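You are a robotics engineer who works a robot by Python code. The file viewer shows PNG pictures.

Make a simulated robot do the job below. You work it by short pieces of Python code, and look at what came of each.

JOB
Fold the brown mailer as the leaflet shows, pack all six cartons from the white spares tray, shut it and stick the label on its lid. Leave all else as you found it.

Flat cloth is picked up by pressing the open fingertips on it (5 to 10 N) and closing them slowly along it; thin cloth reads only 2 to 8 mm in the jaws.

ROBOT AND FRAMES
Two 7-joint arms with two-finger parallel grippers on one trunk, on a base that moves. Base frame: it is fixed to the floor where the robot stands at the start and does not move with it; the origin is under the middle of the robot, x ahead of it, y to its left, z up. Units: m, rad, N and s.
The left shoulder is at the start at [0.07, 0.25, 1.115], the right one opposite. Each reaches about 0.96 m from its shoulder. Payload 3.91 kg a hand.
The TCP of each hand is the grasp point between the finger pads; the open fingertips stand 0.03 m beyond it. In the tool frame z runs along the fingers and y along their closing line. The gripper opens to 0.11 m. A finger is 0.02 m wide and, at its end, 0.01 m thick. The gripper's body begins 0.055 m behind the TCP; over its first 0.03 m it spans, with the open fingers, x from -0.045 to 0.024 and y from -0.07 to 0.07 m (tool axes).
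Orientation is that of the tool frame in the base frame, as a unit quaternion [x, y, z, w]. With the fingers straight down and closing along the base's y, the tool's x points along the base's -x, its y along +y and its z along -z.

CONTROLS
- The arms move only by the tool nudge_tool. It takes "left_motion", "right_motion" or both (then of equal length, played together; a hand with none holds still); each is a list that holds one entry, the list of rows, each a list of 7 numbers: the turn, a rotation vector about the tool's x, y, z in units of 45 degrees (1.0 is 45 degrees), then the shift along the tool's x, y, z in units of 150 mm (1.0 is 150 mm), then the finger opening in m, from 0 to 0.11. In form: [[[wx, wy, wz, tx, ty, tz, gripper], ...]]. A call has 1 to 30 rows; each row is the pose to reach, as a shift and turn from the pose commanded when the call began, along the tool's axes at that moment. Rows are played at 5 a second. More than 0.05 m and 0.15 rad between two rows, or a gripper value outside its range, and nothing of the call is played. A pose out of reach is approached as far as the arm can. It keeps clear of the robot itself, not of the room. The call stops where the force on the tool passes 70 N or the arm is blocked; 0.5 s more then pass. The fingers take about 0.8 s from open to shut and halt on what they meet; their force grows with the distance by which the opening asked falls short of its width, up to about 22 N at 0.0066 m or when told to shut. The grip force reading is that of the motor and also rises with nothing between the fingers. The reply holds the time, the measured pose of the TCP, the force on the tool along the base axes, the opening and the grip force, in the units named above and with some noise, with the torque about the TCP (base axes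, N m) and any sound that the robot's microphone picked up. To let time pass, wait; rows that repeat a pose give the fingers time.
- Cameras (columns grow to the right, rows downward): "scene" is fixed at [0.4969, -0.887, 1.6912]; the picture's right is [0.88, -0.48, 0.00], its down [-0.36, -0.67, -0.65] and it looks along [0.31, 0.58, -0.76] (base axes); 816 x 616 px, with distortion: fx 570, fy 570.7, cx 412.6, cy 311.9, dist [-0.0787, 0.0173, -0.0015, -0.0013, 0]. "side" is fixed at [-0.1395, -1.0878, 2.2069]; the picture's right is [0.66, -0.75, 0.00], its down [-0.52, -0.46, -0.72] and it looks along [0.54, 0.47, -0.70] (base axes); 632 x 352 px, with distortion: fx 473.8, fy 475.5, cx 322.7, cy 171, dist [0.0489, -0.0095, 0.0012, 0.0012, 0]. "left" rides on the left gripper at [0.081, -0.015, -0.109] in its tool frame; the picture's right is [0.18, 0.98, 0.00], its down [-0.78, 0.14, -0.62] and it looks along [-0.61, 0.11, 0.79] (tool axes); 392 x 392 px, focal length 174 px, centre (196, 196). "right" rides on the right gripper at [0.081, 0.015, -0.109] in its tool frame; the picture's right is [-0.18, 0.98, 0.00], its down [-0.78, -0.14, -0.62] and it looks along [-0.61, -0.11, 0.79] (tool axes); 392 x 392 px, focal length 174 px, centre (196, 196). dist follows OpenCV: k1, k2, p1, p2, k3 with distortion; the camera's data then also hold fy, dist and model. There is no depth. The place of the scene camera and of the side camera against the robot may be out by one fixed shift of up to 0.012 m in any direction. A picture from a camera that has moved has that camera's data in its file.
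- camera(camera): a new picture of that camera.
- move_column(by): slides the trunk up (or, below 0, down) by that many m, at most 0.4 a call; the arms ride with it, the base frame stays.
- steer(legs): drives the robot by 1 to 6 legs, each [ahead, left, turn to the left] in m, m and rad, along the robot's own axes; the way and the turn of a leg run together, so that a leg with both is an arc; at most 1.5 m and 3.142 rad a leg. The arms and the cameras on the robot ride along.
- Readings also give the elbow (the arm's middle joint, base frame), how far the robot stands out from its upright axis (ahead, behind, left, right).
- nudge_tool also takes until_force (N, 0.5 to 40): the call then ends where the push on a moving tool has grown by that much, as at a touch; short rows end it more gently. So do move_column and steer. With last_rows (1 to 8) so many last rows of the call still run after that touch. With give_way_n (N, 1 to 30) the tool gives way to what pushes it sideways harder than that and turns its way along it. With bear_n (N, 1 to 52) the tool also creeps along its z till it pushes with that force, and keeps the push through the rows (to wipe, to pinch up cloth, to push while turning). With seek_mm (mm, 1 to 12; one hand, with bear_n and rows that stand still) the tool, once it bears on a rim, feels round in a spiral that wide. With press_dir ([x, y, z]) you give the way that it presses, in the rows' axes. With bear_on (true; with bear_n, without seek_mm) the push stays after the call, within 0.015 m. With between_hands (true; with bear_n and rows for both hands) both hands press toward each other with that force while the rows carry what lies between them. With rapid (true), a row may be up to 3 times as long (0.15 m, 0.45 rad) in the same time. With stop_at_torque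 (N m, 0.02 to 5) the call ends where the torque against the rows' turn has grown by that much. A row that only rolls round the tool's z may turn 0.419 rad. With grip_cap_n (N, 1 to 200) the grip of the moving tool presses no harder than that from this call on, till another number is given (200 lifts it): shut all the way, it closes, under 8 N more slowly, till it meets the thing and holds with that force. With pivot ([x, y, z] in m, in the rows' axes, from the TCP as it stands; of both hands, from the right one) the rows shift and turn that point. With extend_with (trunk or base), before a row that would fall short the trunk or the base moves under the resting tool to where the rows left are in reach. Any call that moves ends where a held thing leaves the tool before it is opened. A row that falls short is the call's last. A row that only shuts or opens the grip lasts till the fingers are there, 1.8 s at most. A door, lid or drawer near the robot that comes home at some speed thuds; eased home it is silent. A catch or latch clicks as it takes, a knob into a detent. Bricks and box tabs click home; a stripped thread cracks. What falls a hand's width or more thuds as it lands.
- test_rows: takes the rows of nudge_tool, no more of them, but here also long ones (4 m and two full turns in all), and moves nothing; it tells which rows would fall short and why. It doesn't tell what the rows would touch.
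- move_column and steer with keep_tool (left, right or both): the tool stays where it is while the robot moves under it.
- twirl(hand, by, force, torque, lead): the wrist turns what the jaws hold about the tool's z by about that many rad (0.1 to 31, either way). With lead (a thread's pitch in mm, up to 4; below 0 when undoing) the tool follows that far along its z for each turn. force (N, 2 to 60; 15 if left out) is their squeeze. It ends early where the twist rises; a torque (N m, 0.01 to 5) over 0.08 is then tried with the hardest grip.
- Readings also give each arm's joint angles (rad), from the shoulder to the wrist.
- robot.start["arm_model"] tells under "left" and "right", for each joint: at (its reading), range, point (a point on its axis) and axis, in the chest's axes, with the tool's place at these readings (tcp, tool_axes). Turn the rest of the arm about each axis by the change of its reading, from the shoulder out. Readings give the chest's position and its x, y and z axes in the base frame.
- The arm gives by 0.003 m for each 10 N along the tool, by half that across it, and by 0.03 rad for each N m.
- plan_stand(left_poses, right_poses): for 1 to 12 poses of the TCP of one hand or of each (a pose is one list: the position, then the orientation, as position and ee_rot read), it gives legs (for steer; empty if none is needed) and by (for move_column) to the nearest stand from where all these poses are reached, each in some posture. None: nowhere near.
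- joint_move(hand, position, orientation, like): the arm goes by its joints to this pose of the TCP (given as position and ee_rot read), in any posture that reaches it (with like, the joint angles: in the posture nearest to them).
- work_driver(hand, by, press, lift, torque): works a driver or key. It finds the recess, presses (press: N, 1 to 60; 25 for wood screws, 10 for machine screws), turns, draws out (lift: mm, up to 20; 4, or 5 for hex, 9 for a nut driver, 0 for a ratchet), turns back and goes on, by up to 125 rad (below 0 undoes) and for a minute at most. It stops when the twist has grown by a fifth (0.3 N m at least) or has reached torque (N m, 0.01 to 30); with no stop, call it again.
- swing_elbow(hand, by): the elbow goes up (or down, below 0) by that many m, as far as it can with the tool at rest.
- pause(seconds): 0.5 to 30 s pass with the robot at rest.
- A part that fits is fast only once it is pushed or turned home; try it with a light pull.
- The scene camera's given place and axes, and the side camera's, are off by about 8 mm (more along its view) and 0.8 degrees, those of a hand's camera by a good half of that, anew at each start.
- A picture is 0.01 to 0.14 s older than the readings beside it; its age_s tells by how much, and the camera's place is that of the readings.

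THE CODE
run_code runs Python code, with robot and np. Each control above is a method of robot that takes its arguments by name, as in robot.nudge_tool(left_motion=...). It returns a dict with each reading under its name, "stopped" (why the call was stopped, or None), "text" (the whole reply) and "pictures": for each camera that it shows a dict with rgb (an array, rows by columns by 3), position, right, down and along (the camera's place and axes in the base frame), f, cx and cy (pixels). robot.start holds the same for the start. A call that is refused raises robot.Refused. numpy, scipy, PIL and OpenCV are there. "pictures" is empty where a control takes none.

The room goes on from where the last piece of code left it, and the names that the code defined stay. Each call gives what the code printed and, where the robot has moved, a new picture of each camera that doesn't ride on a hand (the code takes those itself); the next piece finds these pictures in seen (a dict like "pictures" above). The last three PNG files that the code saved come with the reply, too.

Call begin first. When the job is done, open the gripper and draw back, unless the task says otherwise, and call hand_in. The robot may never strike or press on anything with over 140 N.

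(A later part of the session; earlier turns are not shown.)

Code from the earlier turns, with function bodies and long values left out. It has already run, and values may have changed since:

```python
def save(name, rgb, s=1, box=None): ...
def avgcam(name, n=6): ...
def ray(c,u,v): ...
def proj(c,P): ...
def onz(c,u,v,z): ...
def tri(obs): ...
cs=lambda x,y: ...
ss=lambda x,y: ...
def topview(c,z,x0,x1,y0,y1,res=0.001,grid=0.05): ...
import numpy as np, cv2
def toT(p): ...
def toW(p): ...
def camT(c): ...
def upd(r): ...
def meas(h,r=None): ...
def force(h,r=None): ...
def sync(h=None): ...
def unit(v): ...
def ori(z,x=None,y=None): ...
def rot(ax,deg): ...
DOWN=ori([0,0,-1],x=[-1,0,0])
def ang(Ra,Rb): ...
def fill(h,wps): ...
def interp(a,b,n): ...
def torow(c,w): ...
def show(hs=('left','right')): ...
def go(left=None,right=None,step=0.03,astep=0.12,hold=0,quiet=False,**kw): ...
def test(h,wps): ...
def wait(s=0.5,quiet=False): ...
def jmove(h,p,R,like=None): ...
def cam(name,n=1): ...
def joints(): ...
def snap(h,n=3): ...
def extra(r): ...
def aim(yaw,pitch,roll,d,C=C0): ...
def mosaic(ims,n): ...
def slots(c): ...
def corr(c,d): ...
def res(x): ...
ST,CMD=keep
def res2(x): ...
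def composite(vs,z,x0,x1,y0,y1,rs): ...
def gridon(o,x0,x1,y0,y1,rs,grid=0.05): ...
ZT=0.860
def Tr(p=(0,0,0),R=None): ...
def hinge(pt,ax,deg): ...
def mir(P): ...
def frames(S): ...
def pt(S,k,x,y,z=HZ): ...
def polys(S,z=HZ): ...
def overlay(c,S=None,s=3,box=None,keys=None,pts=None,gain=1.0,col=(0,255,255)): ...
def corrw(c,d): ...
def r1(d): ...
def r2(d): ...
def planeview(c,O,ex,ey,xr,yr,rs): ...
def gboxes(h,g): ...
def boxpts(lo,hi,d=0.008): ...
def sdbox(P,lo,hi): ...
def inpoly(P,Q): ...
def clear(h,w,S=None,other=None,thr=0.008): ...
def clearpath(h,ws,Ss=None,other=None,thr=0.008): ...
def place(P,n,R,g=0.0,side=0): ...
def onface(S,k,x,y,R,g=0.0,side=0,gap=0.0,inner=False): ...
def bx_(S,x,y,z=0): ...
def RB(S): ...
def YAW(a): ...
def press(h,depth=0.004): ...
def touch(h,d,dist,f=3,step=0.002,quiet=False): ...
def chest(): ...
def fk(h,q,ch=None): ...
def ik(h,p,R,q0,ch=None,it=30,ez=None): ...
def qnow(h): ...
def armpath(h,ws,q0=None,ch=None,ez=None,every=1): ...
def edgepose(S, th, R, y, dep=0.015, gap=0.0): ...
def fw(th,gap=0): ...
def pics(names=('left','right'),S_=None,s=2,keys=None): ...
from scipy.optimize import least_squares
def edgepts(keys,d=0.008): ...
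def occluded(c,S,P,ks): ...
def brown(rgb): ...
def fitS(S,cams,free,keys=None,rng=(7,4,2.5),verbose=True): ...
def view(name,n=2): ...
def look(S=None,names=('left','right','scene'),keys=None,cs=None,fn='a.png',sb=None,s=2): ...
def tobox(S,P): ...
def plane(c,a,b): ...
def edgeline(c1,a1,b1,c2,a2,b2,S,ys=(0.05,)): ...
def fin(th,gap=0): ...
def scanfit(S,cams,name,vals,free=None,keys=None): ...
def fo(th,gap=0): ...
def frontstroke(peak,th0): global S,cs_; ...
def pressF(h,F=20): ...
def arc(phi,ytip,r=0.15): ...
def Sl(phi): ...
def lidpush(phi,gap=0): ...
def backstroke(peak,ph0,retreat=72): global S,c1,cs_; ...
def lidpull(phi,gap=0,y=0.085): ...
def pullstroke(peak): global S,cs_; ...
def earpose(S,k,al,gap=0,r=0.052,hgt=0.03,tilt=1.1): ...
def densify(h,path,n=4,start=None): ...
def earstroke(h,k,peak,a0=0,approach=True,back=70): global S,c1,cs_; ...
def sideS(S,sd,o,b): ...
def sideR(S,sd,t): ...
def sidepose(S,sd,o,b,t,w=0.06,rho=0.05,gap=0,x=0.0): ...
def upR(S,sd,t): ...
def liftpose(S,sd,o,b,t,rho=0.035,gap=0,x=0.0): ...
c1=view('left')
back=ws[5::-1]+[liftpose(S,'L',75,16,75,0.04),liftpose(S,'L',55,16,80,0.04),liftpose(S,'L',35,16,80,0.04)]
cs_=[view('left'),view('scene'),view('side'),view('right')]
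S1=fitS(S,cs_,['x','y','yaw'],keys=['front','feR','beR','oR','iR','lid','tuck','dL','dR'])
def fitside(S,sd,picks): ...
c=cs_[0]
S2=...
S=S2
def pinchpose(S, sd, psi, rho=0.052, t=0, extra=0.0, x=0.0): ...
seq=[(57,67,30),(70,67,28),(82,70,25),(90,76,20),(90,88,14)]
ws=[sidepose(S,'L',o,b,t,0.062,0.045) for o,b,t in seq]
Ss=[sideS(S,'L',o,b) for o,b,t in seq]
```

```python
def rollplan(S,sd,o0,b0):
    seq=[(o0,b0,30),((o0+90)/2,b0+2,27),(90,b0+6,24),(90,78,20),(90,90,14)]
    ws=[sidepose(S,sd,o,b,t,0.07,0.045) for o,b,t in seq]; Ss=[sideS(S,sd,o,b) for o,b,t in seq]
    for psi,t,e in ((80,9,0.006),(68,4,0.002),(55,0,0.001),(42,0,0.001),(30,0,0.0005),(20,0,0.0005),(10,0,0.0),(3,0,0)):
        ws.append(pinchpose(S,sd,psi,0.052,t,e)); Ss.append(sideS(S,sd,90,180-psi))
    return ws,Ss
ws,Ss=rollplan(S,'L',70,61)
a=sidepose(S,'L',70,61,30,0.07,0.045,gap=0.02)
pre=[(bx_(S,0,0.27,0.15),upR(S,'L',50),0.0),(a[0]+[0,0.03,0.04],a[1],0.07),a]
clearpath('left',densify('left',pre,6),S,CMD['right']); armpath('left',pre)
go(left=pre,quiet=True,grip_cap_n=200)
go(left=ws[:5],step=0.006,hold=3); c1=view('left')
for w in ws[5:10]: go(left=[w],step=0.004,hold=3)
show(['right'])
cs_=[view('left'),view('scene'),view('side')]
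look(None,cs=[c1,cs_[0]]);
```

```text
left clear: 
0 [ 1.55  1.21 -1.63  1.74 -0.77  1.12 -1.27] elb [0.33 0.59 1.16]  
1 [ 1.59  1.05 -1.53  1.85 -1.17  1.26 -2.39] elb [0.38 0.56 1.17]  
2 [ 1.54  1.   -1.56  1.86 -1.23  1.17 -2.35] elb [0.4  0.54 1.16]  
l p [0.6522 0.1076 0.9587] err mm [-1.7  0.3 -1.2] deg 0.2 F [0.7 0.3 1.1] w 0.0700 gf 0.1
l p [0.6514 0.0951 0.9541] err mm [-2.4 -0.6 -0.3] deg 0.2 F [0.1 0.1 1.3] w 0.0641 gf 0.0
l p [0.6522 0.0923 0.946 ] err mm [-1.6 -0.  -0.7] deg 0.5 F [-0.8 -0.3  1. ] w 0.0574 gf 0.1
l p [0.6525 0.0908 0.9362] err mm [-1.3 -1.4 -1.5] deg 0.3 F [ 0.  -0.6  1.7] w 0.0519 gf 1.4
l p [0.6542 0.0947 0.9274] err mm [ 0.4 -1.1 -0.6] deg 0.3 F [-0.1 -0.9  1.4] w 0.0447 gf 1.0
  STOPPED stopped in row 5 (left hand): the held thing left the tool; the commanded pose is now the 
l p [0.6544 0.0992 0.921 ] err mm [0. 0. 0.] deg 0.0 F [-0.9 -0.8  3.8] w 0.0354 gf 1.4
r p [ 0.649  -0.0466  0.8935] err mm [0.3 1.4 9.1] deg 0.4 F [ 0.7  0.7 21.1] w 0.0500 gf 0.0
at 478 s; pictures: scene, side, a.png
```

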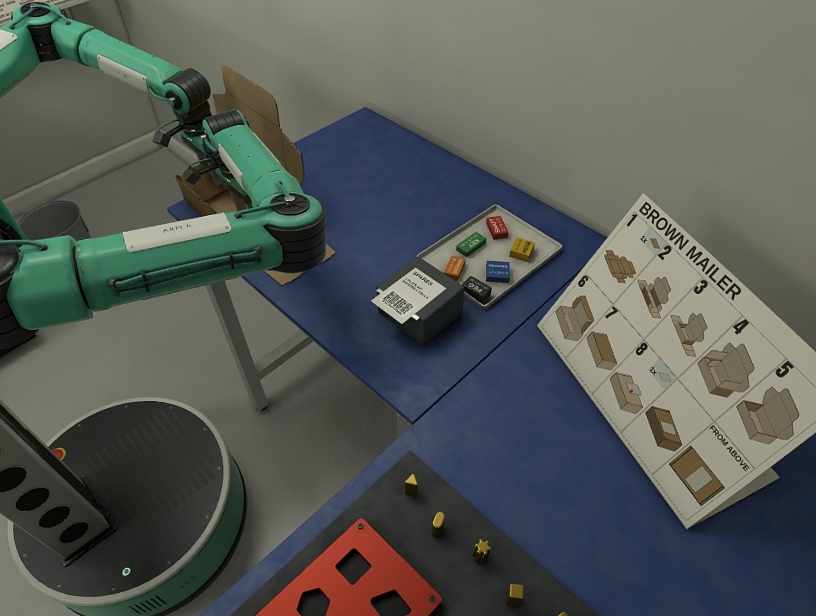

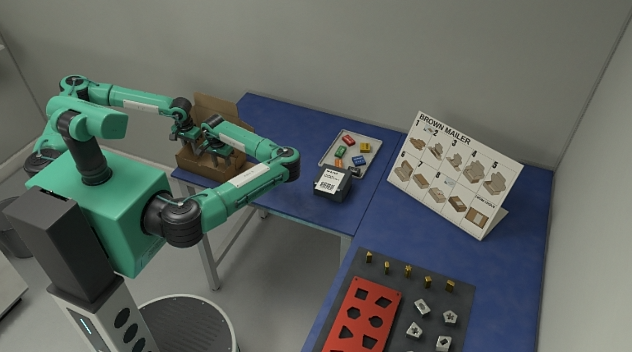

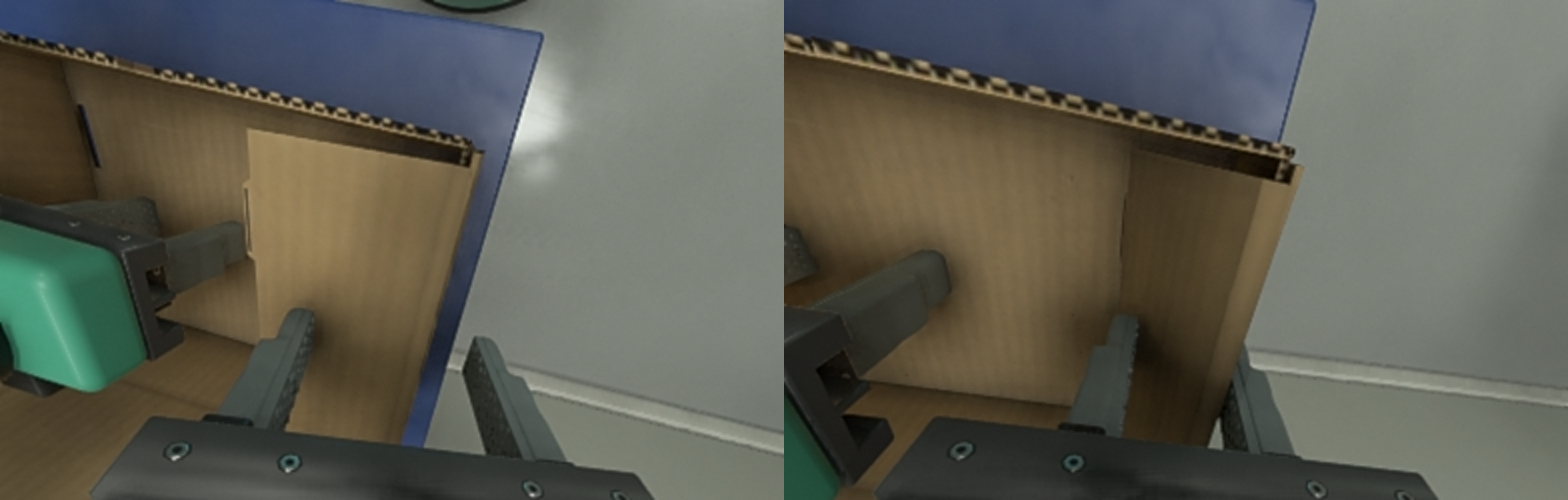

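```python
for w in ws[10:]: go(left=[w],step=0.003,hold=3)
c1=view('left')
r=go(left=[(ws[-1][0]+[0,0.001,0],None,0.007)],hold=4)
cs_=[view('left'),view('right')]
look(None,cs=[c1,cs_[0]]);
```

```text
STOPPED stopped in row 4 (left hand): the held thing left the tool; the commanded pose is now the 
l p [0.652  0.1027 0.9185] err mm [0. 0. 0.] deg 0.0 F [-0.5 -0.7 -0.2] w 0.0301 gf 1.3
l p [0.6544 0.1063 0.9184] err mm [ 0.5 -1.5  5.3] deg 1.1 F [-2.3 -3.7 13. ] w 0.0225 gf 12.6
l p [0.656  0.1067 0.9175] err mm [ 2.1 -4.3  5.7] deg 1.1 F [ 0.2 -5.9 15.6] w 0.0222 gf 21.4
l p [0.6558 0.1097 0.9189] err mm [ 2.  -2.2  7.1] deg 1.0 F [-0.7 -4.3 14.4] w 0.0223 gf 21.1
at 483 s; pictures: scene, side, a.png
```

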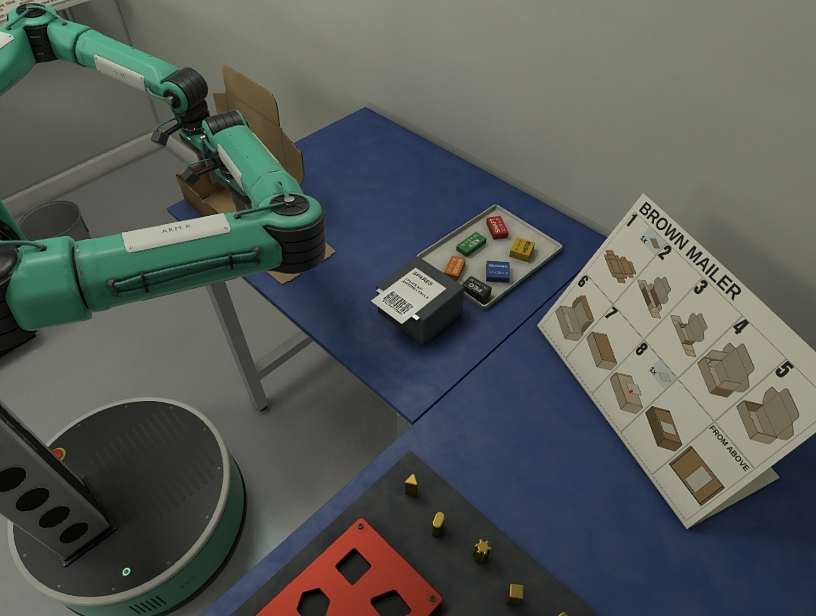

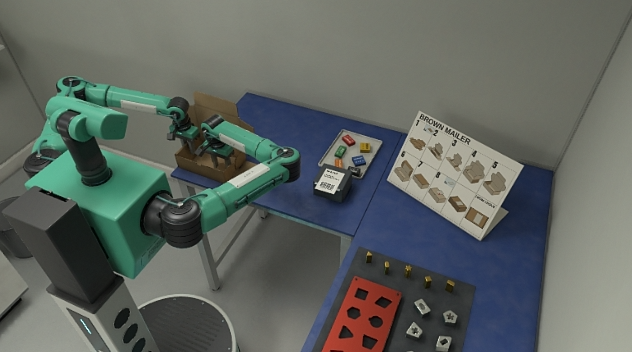

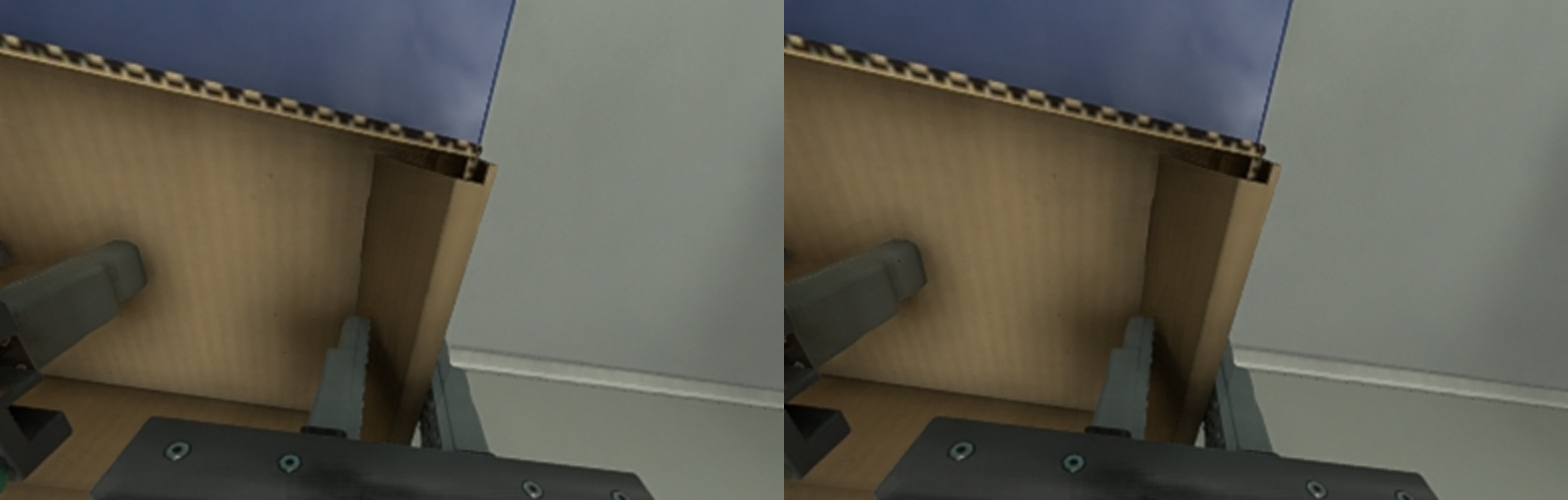

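```python
p,R,g=CMD['left']
go(left=[(p+[0.001,0,0.004],)],step=0.002,hold=3)
go(left=[(p+[0.001,0,0.007],)],step=0.002,hold=3)
go(left=[(p+[0.001,0,0.009],)],step=0.002,hold=3); show(['right'])
cs_=[view('left',4),view('right',4),view('scene')]
S1=fitS(S,cs_,['x','y','yaw'],keys=['front','feR','beR','oR','iR','lid','tuck','dL','dR'])
save('a.png',np.hstack([overlay(cs_[0],None,5,(130,50,270,230),gain=1.4),overlay(cs_[0],sideS(S1,'L',90,167),5,(130,50,270,230),keys=['oL','sL','iL','feL','front'],gain=1.4)]))
look(None,cs=cs_[1:],fn='b.png');
```

```text
l p [0.6559 0.1107 0.9184] err mm [ 1.  -1.3  2.6] deg 1.1 F [-0.7 -1.5  5.9] w 0.0219 gf 20.6
l p [0.6553 0.1122 0.9205] err mm [0.5 0.2 1.7] deg 0.9 F [-0.6 -0.4  1.6] w 0.0213 gf 19.5
l p [0.6551 0.1111 0.9214] err mm [ 0.2 -0.8  0.6] deg 0.7 F [-0.1  0.5  0.4] w 0.0207 gf 17.8
r p [ 0.6494 -0.0477  0.8931] err mm [0.7 0.3 8.7] deg 0.3 F [-0.6 -0.3  1.3] w 0.0499 gf 0.1
fit n=175 med=0.48 x=0.6546 y=0.0028 yaw=0.2(0.1)
at 486 s; pictures: scene, side, a.png, b.png
```

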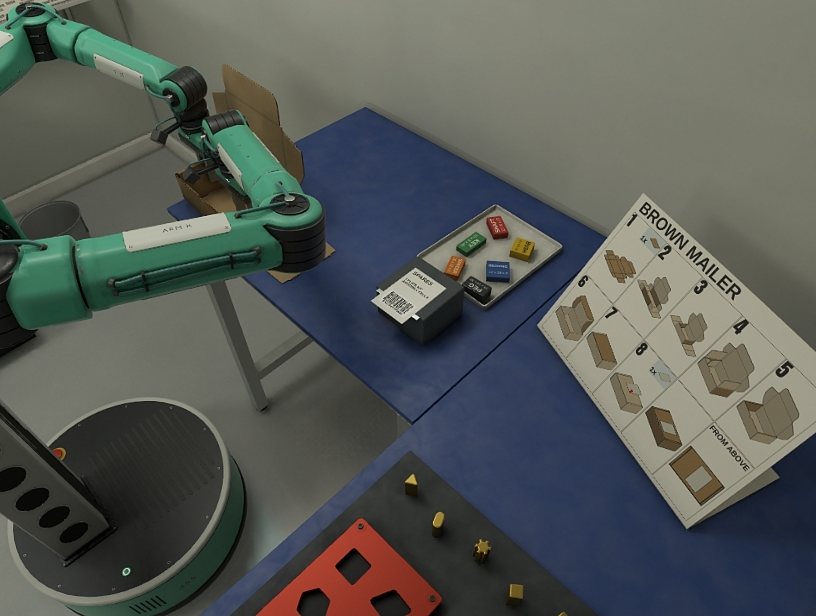

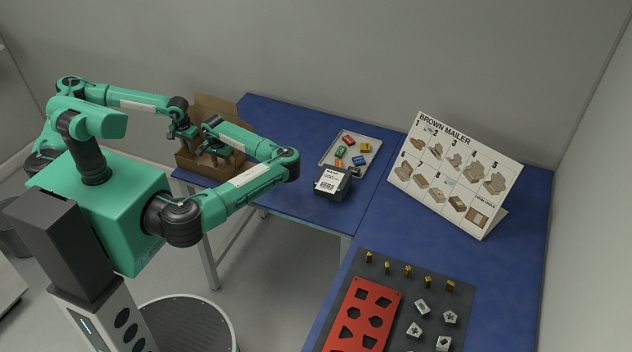

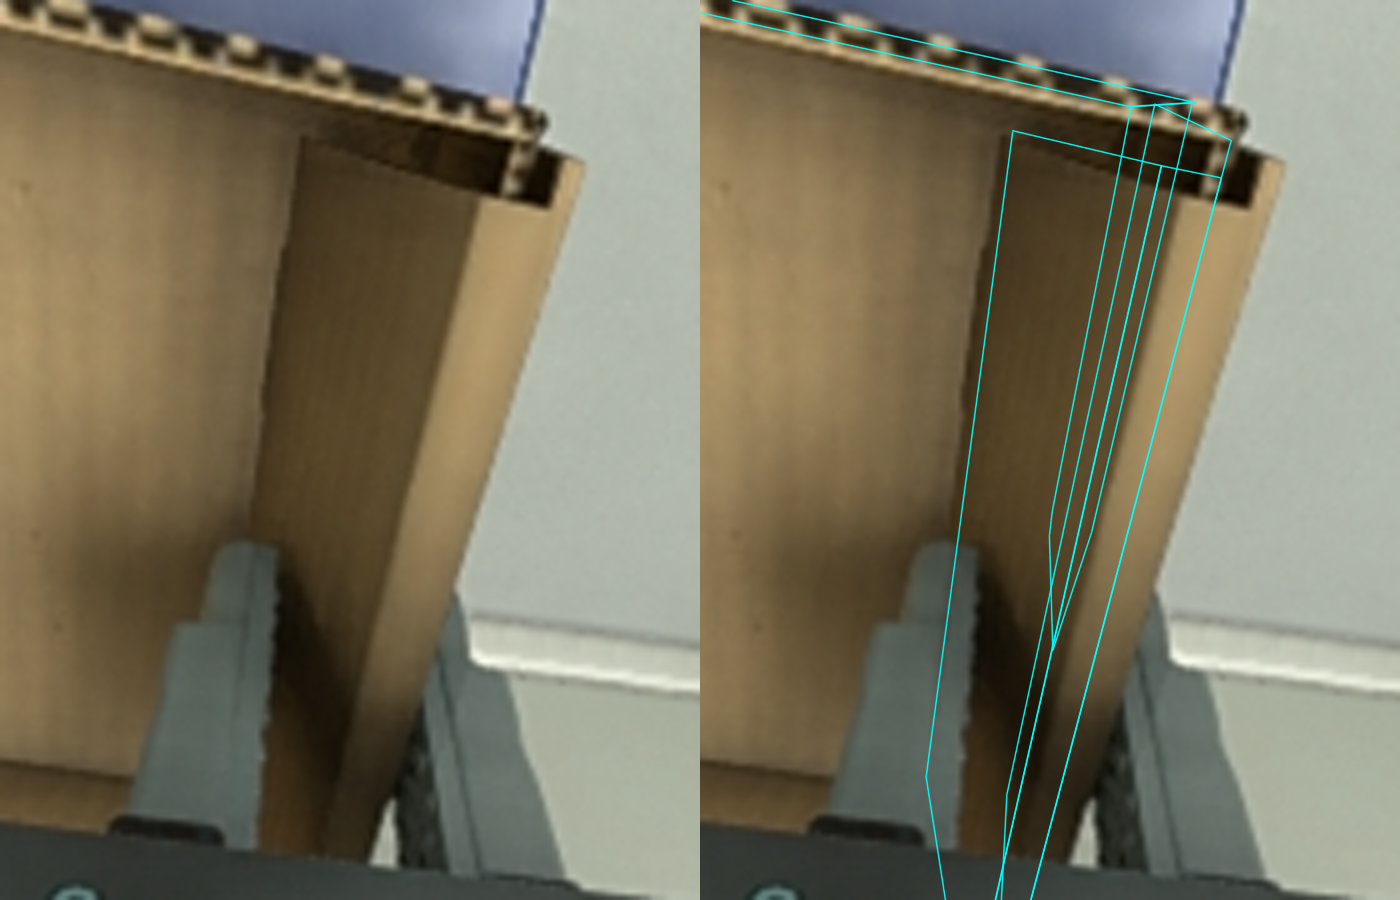

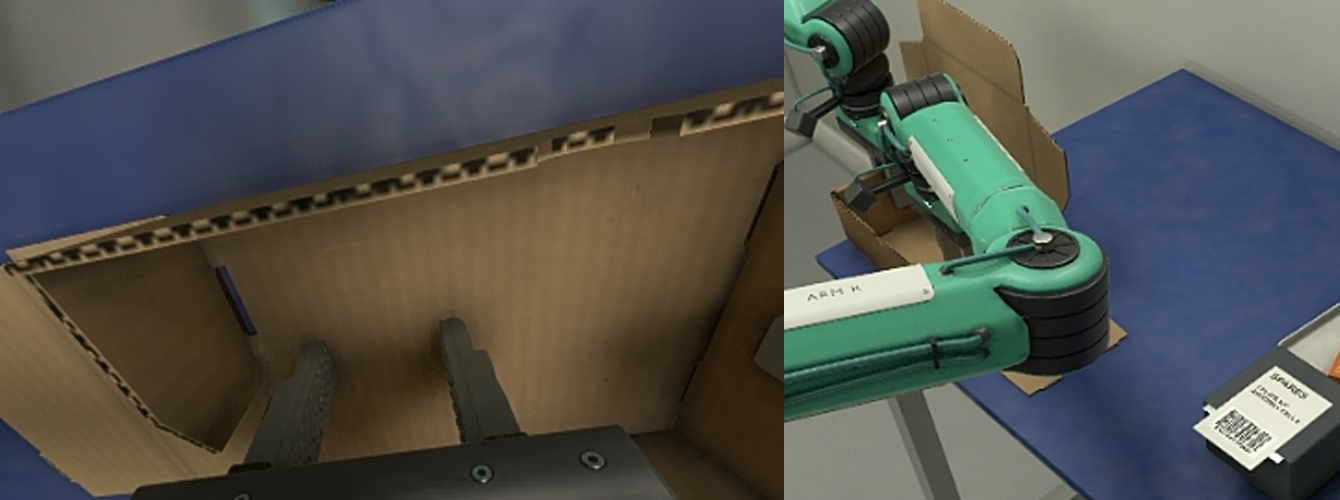

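```python
lib=open('lib.py').read()
lib=lib.replace("            for h in paths: sync(h)\n            if r['stopped']: break","            for h in paths: sync(h)\n            if r['stopped'] and 'left the tool' in r['stopped']: sync()\n            if r['stopped']: break").replace("r['stopped'][:90]","r['stopped'][:150]")
keep=(ST,CMD); open('lib.py','w').write(lib); exec(lib); ST,CMD=keep
sync('right'); wait(1.0)
cs_=[view('left',4),view('right',4)]
save('a.png',np.hstack([overlay(cs_[1],None,7,(300,60,392,230),gain=2.2),overlay(cs_[0],None,7,(140,50,250,220),gain=2.0)]))
c=cs_[1]
for uv in [(777,168),(745,240),(712,345),(685,400),(677,428)]: print(tobox(S1,onz(c,uv[0]/2,uv[1]/2,0.863)))
```

```text
l p [0.6551 0.1111 0.9213] err mm [ 0.2 -0.8  0.5] deg 0.8 F [0.2 0.8 0.7] w 0.0207 gf 17.9
r p [ 0.6494 -0.0477  0.893 ] err mm [ 0.   0.  -0.1] deg 0.0 F [-0.5 -0.3  1.7] w 0.0499 gf 0.0
[-0.0488  0.0935  0.003 ]
[-0.0254  0.0927  0.003 ]
[0.0223 0.0974 0.003 ]
[0.0556 0.0958 0.003 ]
[0.0766 0.098  0.003 ]
at 487 s; pictures: scene, side, a.png
```

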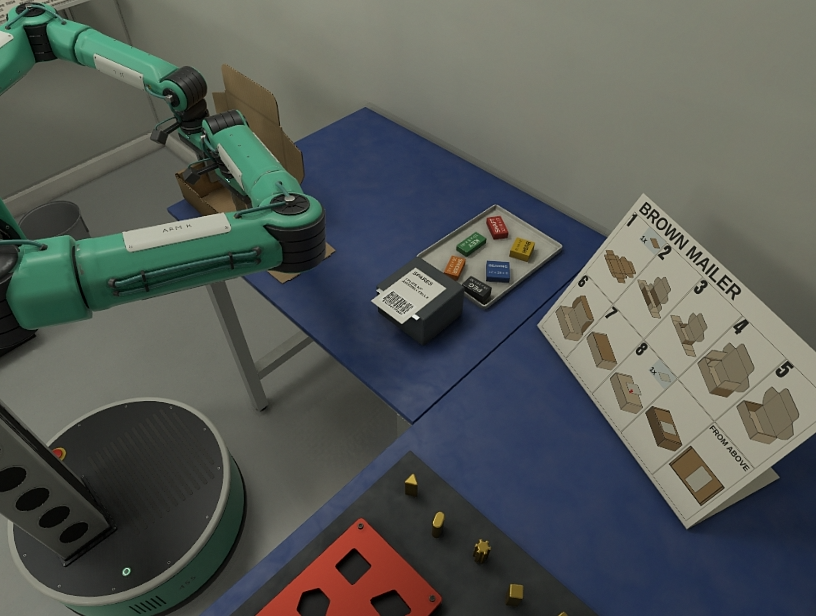

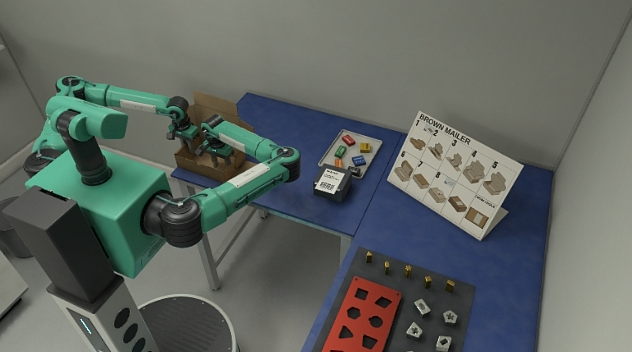

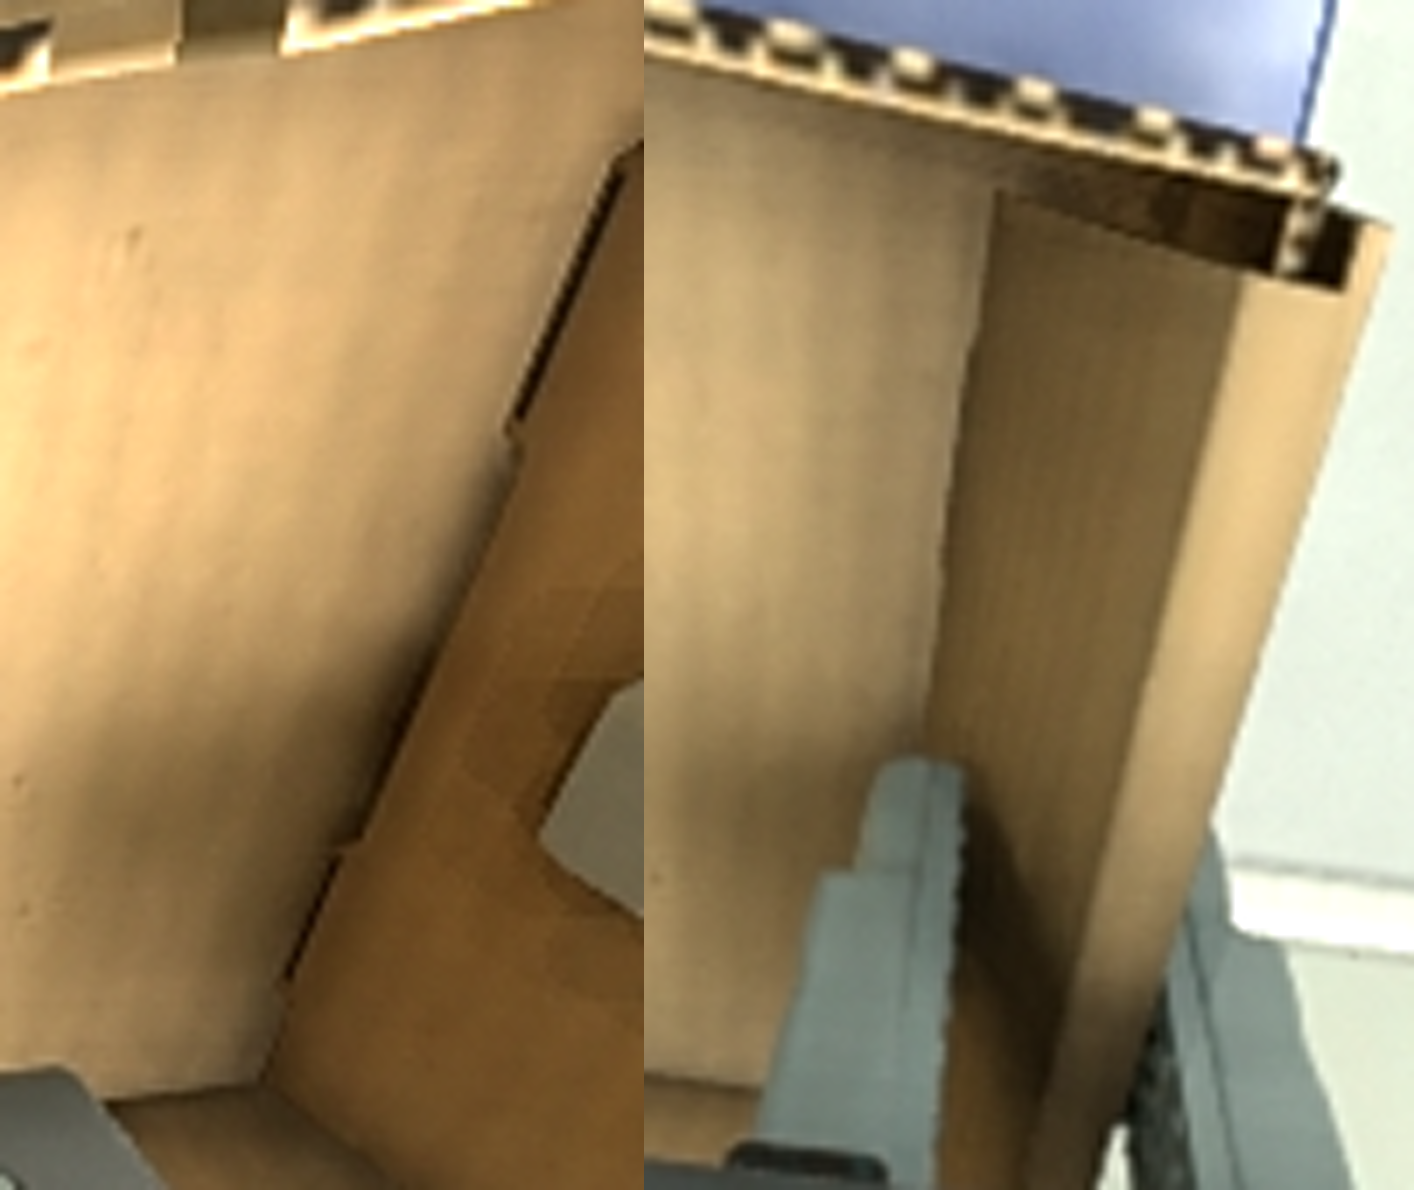

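```python
go(right=[(CMD['right'][0]+[0,0,0.003],)],quiet=True)
sync('left'); p,R,g=CMD['left']; R=RB(S1)@DOWN
yo=p[1]+0.0207/2
go(left=[([p[0],yo-0.014,p[2]],R,0.031)],hold=3)
go(left=[([p[0],yo-0.014,ZT+0.037],R,0.031)],step=0.004,hold=3)
c1=view('left')
for w in (0.024,0.018,0.012,0.0):
    go(left=[([p[0],yo-max(w,0.012)/2,ZT+0.037],R,w)],step=0.004,hold=4)
cs_=[view('left'),view('right')]
look(None,cs=[c1,cs_[0]]);
```

```text
l p [0.6555 0.108  0.921 ] err mm [ 0.4  0.5 -0.5] deg 0.5 F [ 0.1 -0.1  0.9] w 0.0292 gf 0.4
l p [0.6563 0.1096 0.8976] err mm [1.2 2.1 0.6] deg 0.6 F [ 0.7 -0.2  2.5] w 0.0298 gf 4.1
l p [0.6556 0.1095 0.8969] err mm [ 0.5  0.  -0.1] deg 0.4 F [-0.6 -1.1  5.6] w 0.0260 gf 6.5
l p [0.6562 0.1125 0.8987] err mm [1.  0.  1.7] deg 0.6 F [ 0.3 -1.5  5.6] w 0.0221 gf 14.1
l p [0.6557 0.1158 0.8977] err mm [0.6 0.4 0.7] deg 0.4 F [-0.1 -0.6  4.8] w 0.0174 gf 18.2
l p [0.6558 0.116  0.8977] err mm [0.7 0.6 0.7] deg 0.2 F [-0.9  0.7  5.5] w 0.0166 gf 16.6
at 496 s; pictures: scene, side, a.png
```

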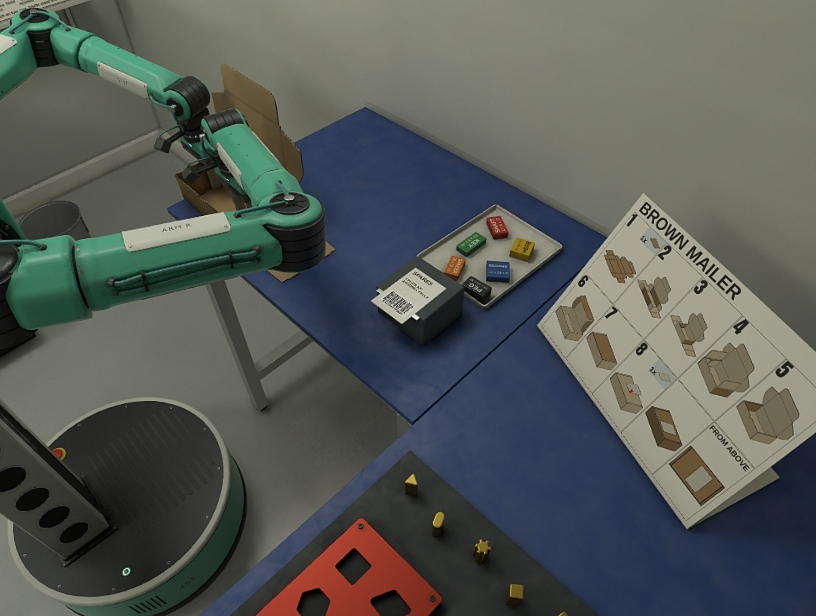

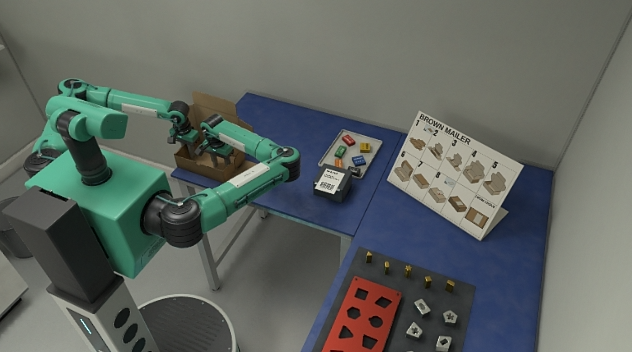

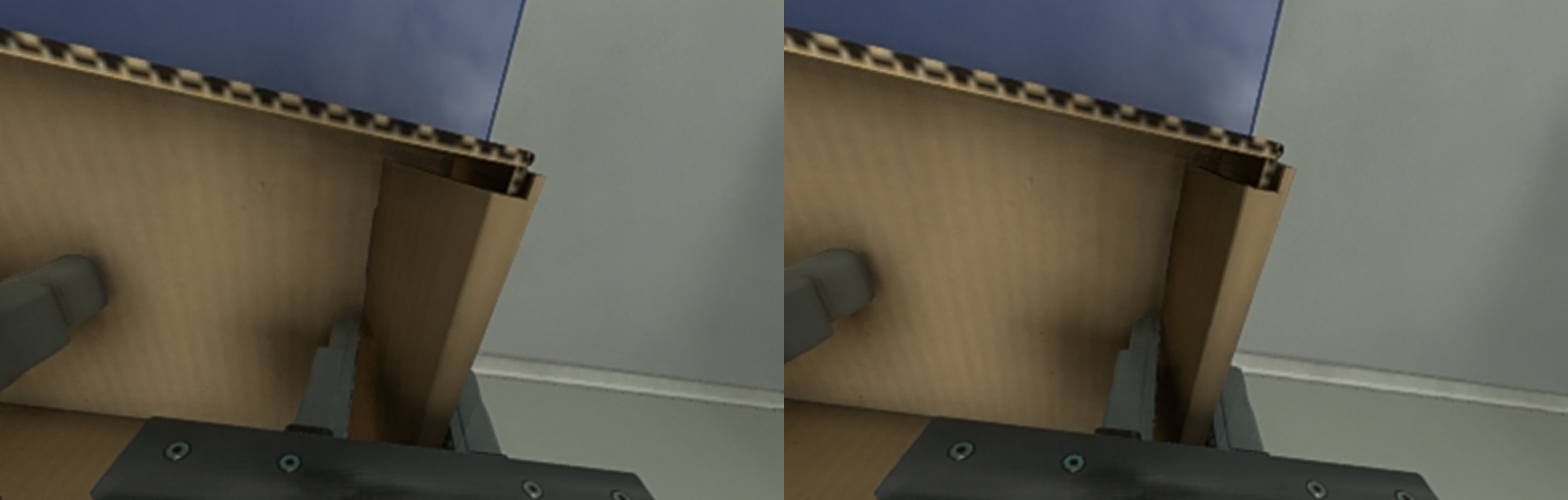

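```python
p,R,g=CMD['left']
go(left=[(p+[0,0,0.002],)],hold=4)
go(left=[(p+[0,0,0.004],)],hold=4)
for a in (-2,2,-3,0):
    r=go(left=[(p+[0,0,0.004],rot([1,0,0],a)@R)],hold=4)
    if r['left_width']<0.0125: break
cs_=[view('left'),view('right')]
save('a.png',np.hstack([overlay(cs_[1],None,5,(280,60,392,230),gain=2.0),overlay(cs_[0],None,5,(140,50,280,220),gain=1.8)]))
```

```text
l p [0.6547 0.1177 0.8986] err mm [-0.4  2.3 -0.4] deg 0.5 F [0.1 0.3 0.1] w 0.0090 gf 22.3
l p [0.6555 0.1168 0.9018] err mm [0.4 1.3 0.8] deg 0.7 F [-0.1 -0.1 -0.8] w 0.0090 gf 22.1
l p [0.6541 0.1177 0.9   ] err mm [-1.   2.2 -1. ] deg 1.5 F [ 0.2  0.3 -2.2] w 0.0090 gf 22.3
at 500 s; pictures: scene, side, a.png
```

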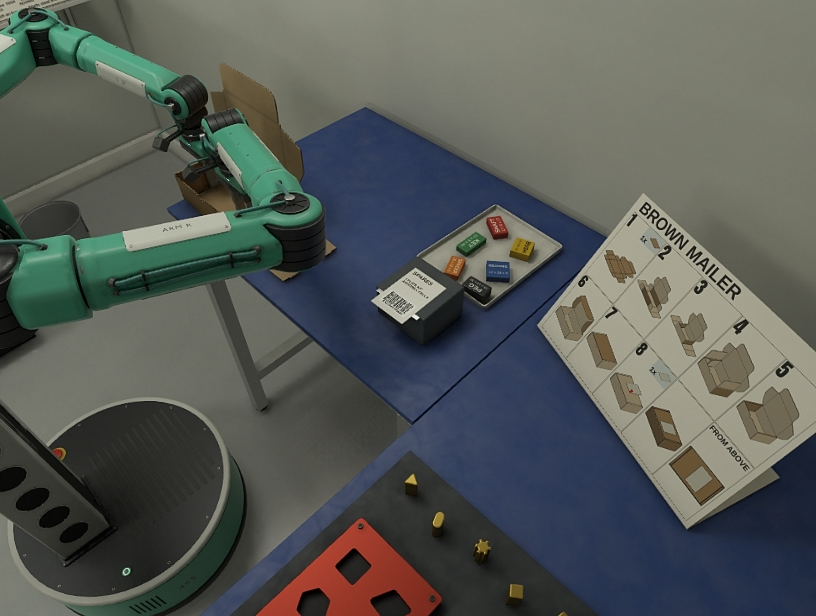

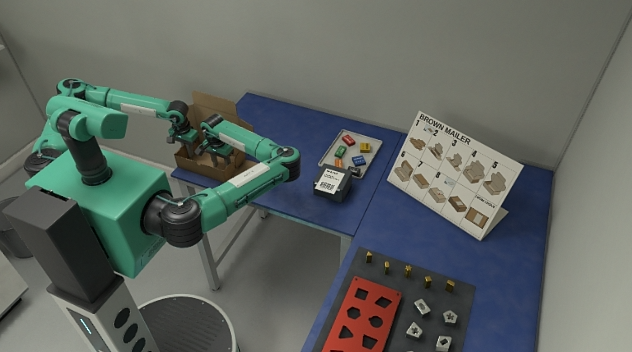

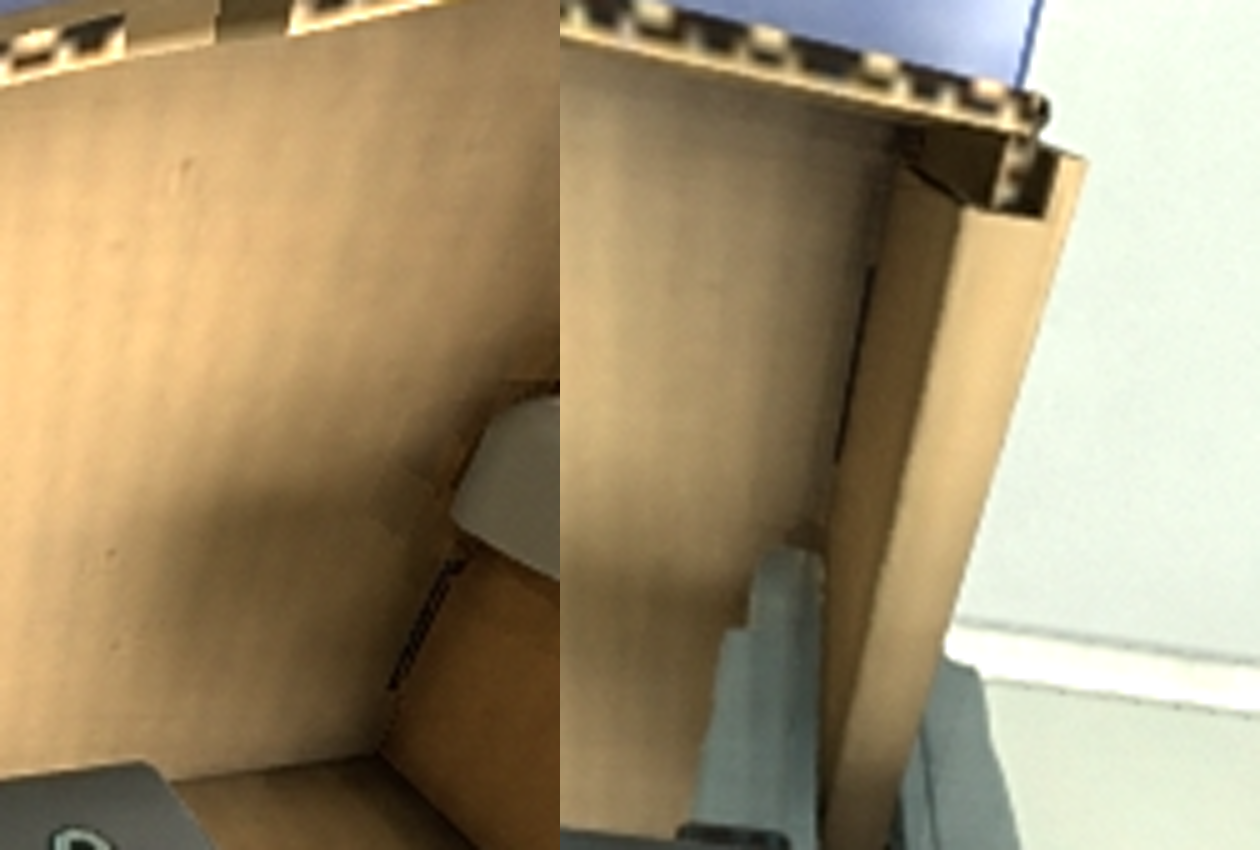

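```python
print(r.keys())
go(left=[(p+[0,0.001,0.002],R)],hold=2)
r=go(left=[(None,None,0.022)],hold=3)
r=go(left=[(p+[0,-0.008,0.002],R,0.045)],hold=3)
cs_=[view('left',3),view('right',3)]
save('a.png',np.hstack([overlay(cs_[1],None,5,(280,60,392,230),gain=2.0),overlay(cs_[0],None,5,(140,50,280,220),gain=1.8)]))
```

```text
dict_keys(['stopped', 'text', 'time', 'left_position', 'left_ee_rot', 'left_wrist_force', 'left_mean force', 'left_torque', 'left_width', 'left_grasp_force', 'left_joint angles', 'left_elbow', 'right_position', 'right_ee_rot', 'right_wrist_force', 'right_mean force', 'right_torque', 'right_width', 'right_grasp_force', 'right_joint angles', 'right_elbow', "left joints allow a turn about the tool's z of", 'trunk travel left (down, up)', 'robot x, y, heading', 'stands out', 'chest position', 'chest axes', 'pictures'])
l p [0.6564 0.1189 0.9003] err mm [1.3 2.4 1.3] deg 0.4 F [-0.1 -0.2 -0.6] w 0.0090 gf 22.4
l p [0.6566 0.1184 0.9004] err mm [1.5 1.9 1.4] deg 0.7 F [ 0.2 -0.3  0. ] w 0.0218 gf 0.1
l p [0.6552 0.1091 0.8996] err mm [0.1 1.6 0.6] deg 0.7 F [ 0.2 -0.2  0.1] w 0.0448 gf 0.0
at 503 s; pictures: scene, side, a.png
```

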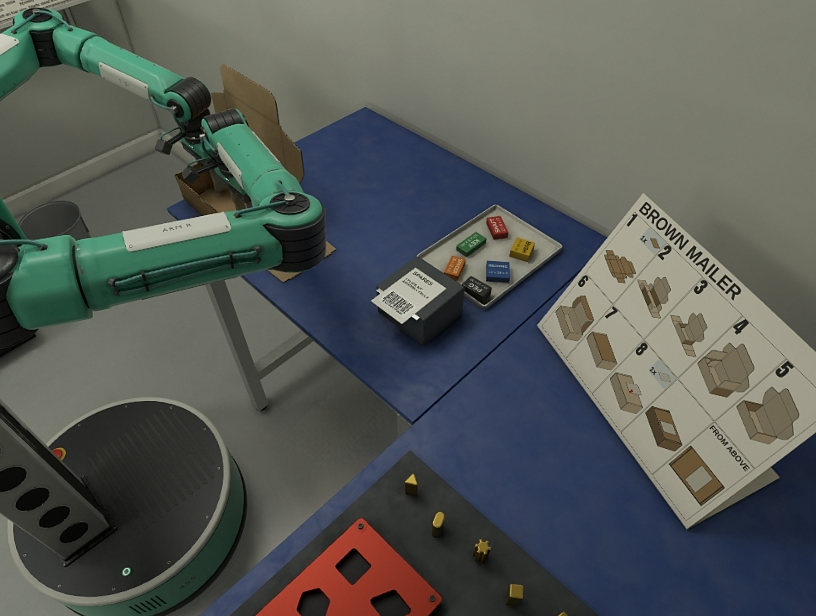

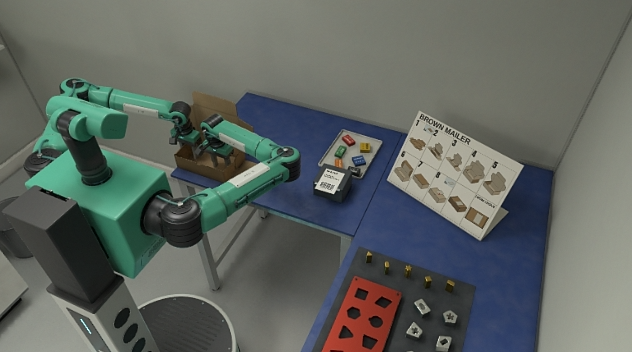

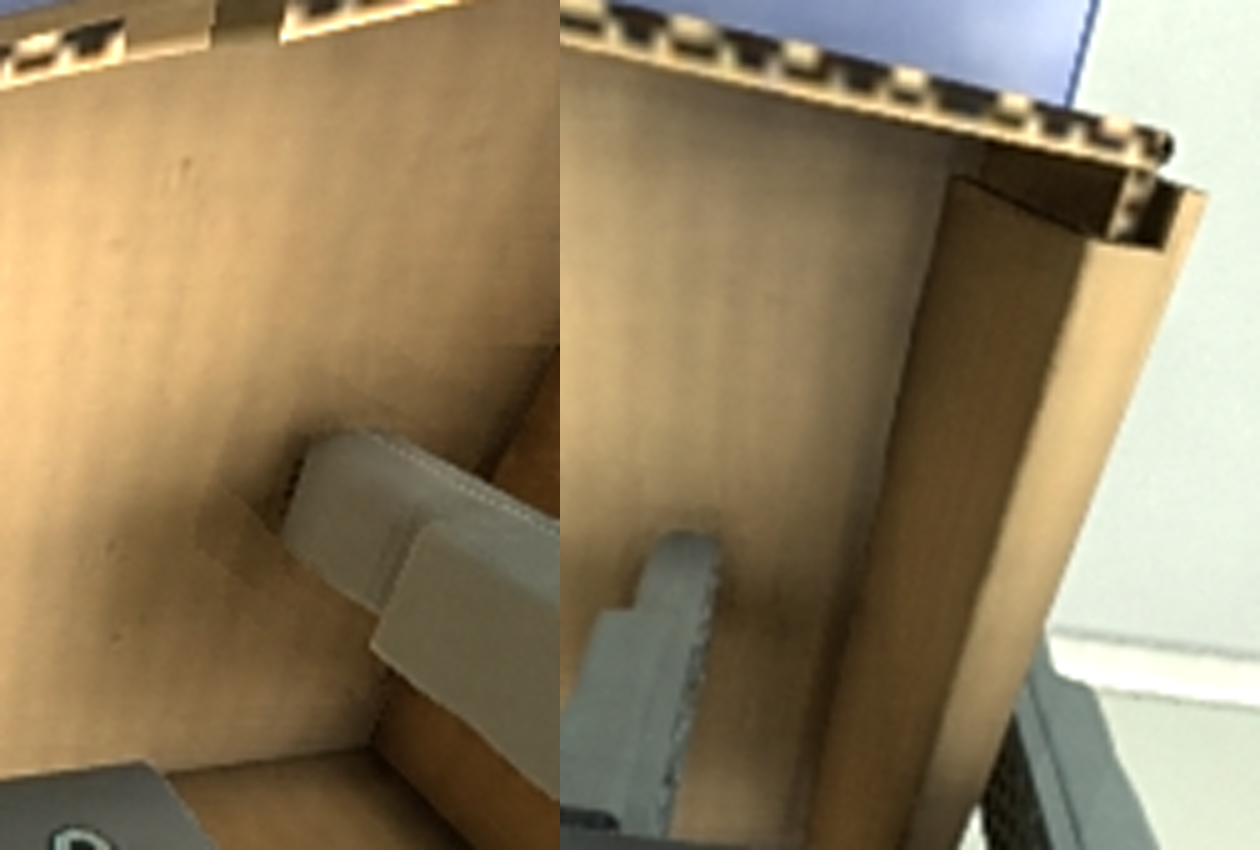

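```python
S=sideS(S1,'L',90,180)
go(right=[(CMD['right'][0]+[0,0,0.13],),([0.56,-0.22,1.06],YAW(-30),0.0)],quiet=True); wait(0.5,True)
cs_=[view('right'),view('scene'),view('side')]
S=fitS(S,cs_,['x','y','yaw','back','front','feR','beR'])
pw=bx_(S,0,0.1135,0.05)
go(left=[(pw,RB(S)@DOWN,0.03)],step=0.008,hold=2)
go(left=[(None,None,0.0)],hold=4,grip_cap_n=12)
Sg=dict(S,x=0.585,y=-0.012,yaw=1.5)
go(left=[(bx_(Sg,0,0.1135,0.05),RB(Sg)@DOWN,0.0)],step=0.008,hold=2)
go(left=[(None,None,0.035)],hold=2,quiet=True)
go(left=[(CMD['left'][0]+[0,0,0.09],)],quiet=True); wait(0.5,True)
cs_=[view('right'),view('scene'),view('side'),view('left')]
S=fitS(Sg,cs_,['x','y','yaw','back','front','feR','beR'])
look(S,cs=[cs_[0],cs_[3]]);
```

```text
fit n=356 med=0.25 x=0.6561 y=0.0063 yaw=0.5(0.1) back=87.3(0.1) front=87.0(0.4) feR=89.1(0.7) beR=92.6(0.6)
l p [0.6547 0.1206 0.9113] err mm [-0.4  0.8  1.3] deg 0.8 F [-0.   0.5  0. ] w 0.0298 gf 0.2
l p [0.6548 0.121  0.9114] err mm [-0.3  1.2  1.4] deg 0.5 F [ 0.  -0.2 -0.1] w 0.0090 gf 14.6
l p [0.5835 0.103  0.9112] err mm [1.5 1.5 1.2] deg 0.6 F [-0.2 -0.   1.6] w 0.0090 gf 14.7
fit n=468 med=0.27 x=0.5851 y=-0.0098 yaw=2.0(0.1) back=86.9(0.2) front=86.2(0.2) feR=89.6(0.6) beR=92.6(0.4)
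at 515 s; pictures: scene, side, a.png
```

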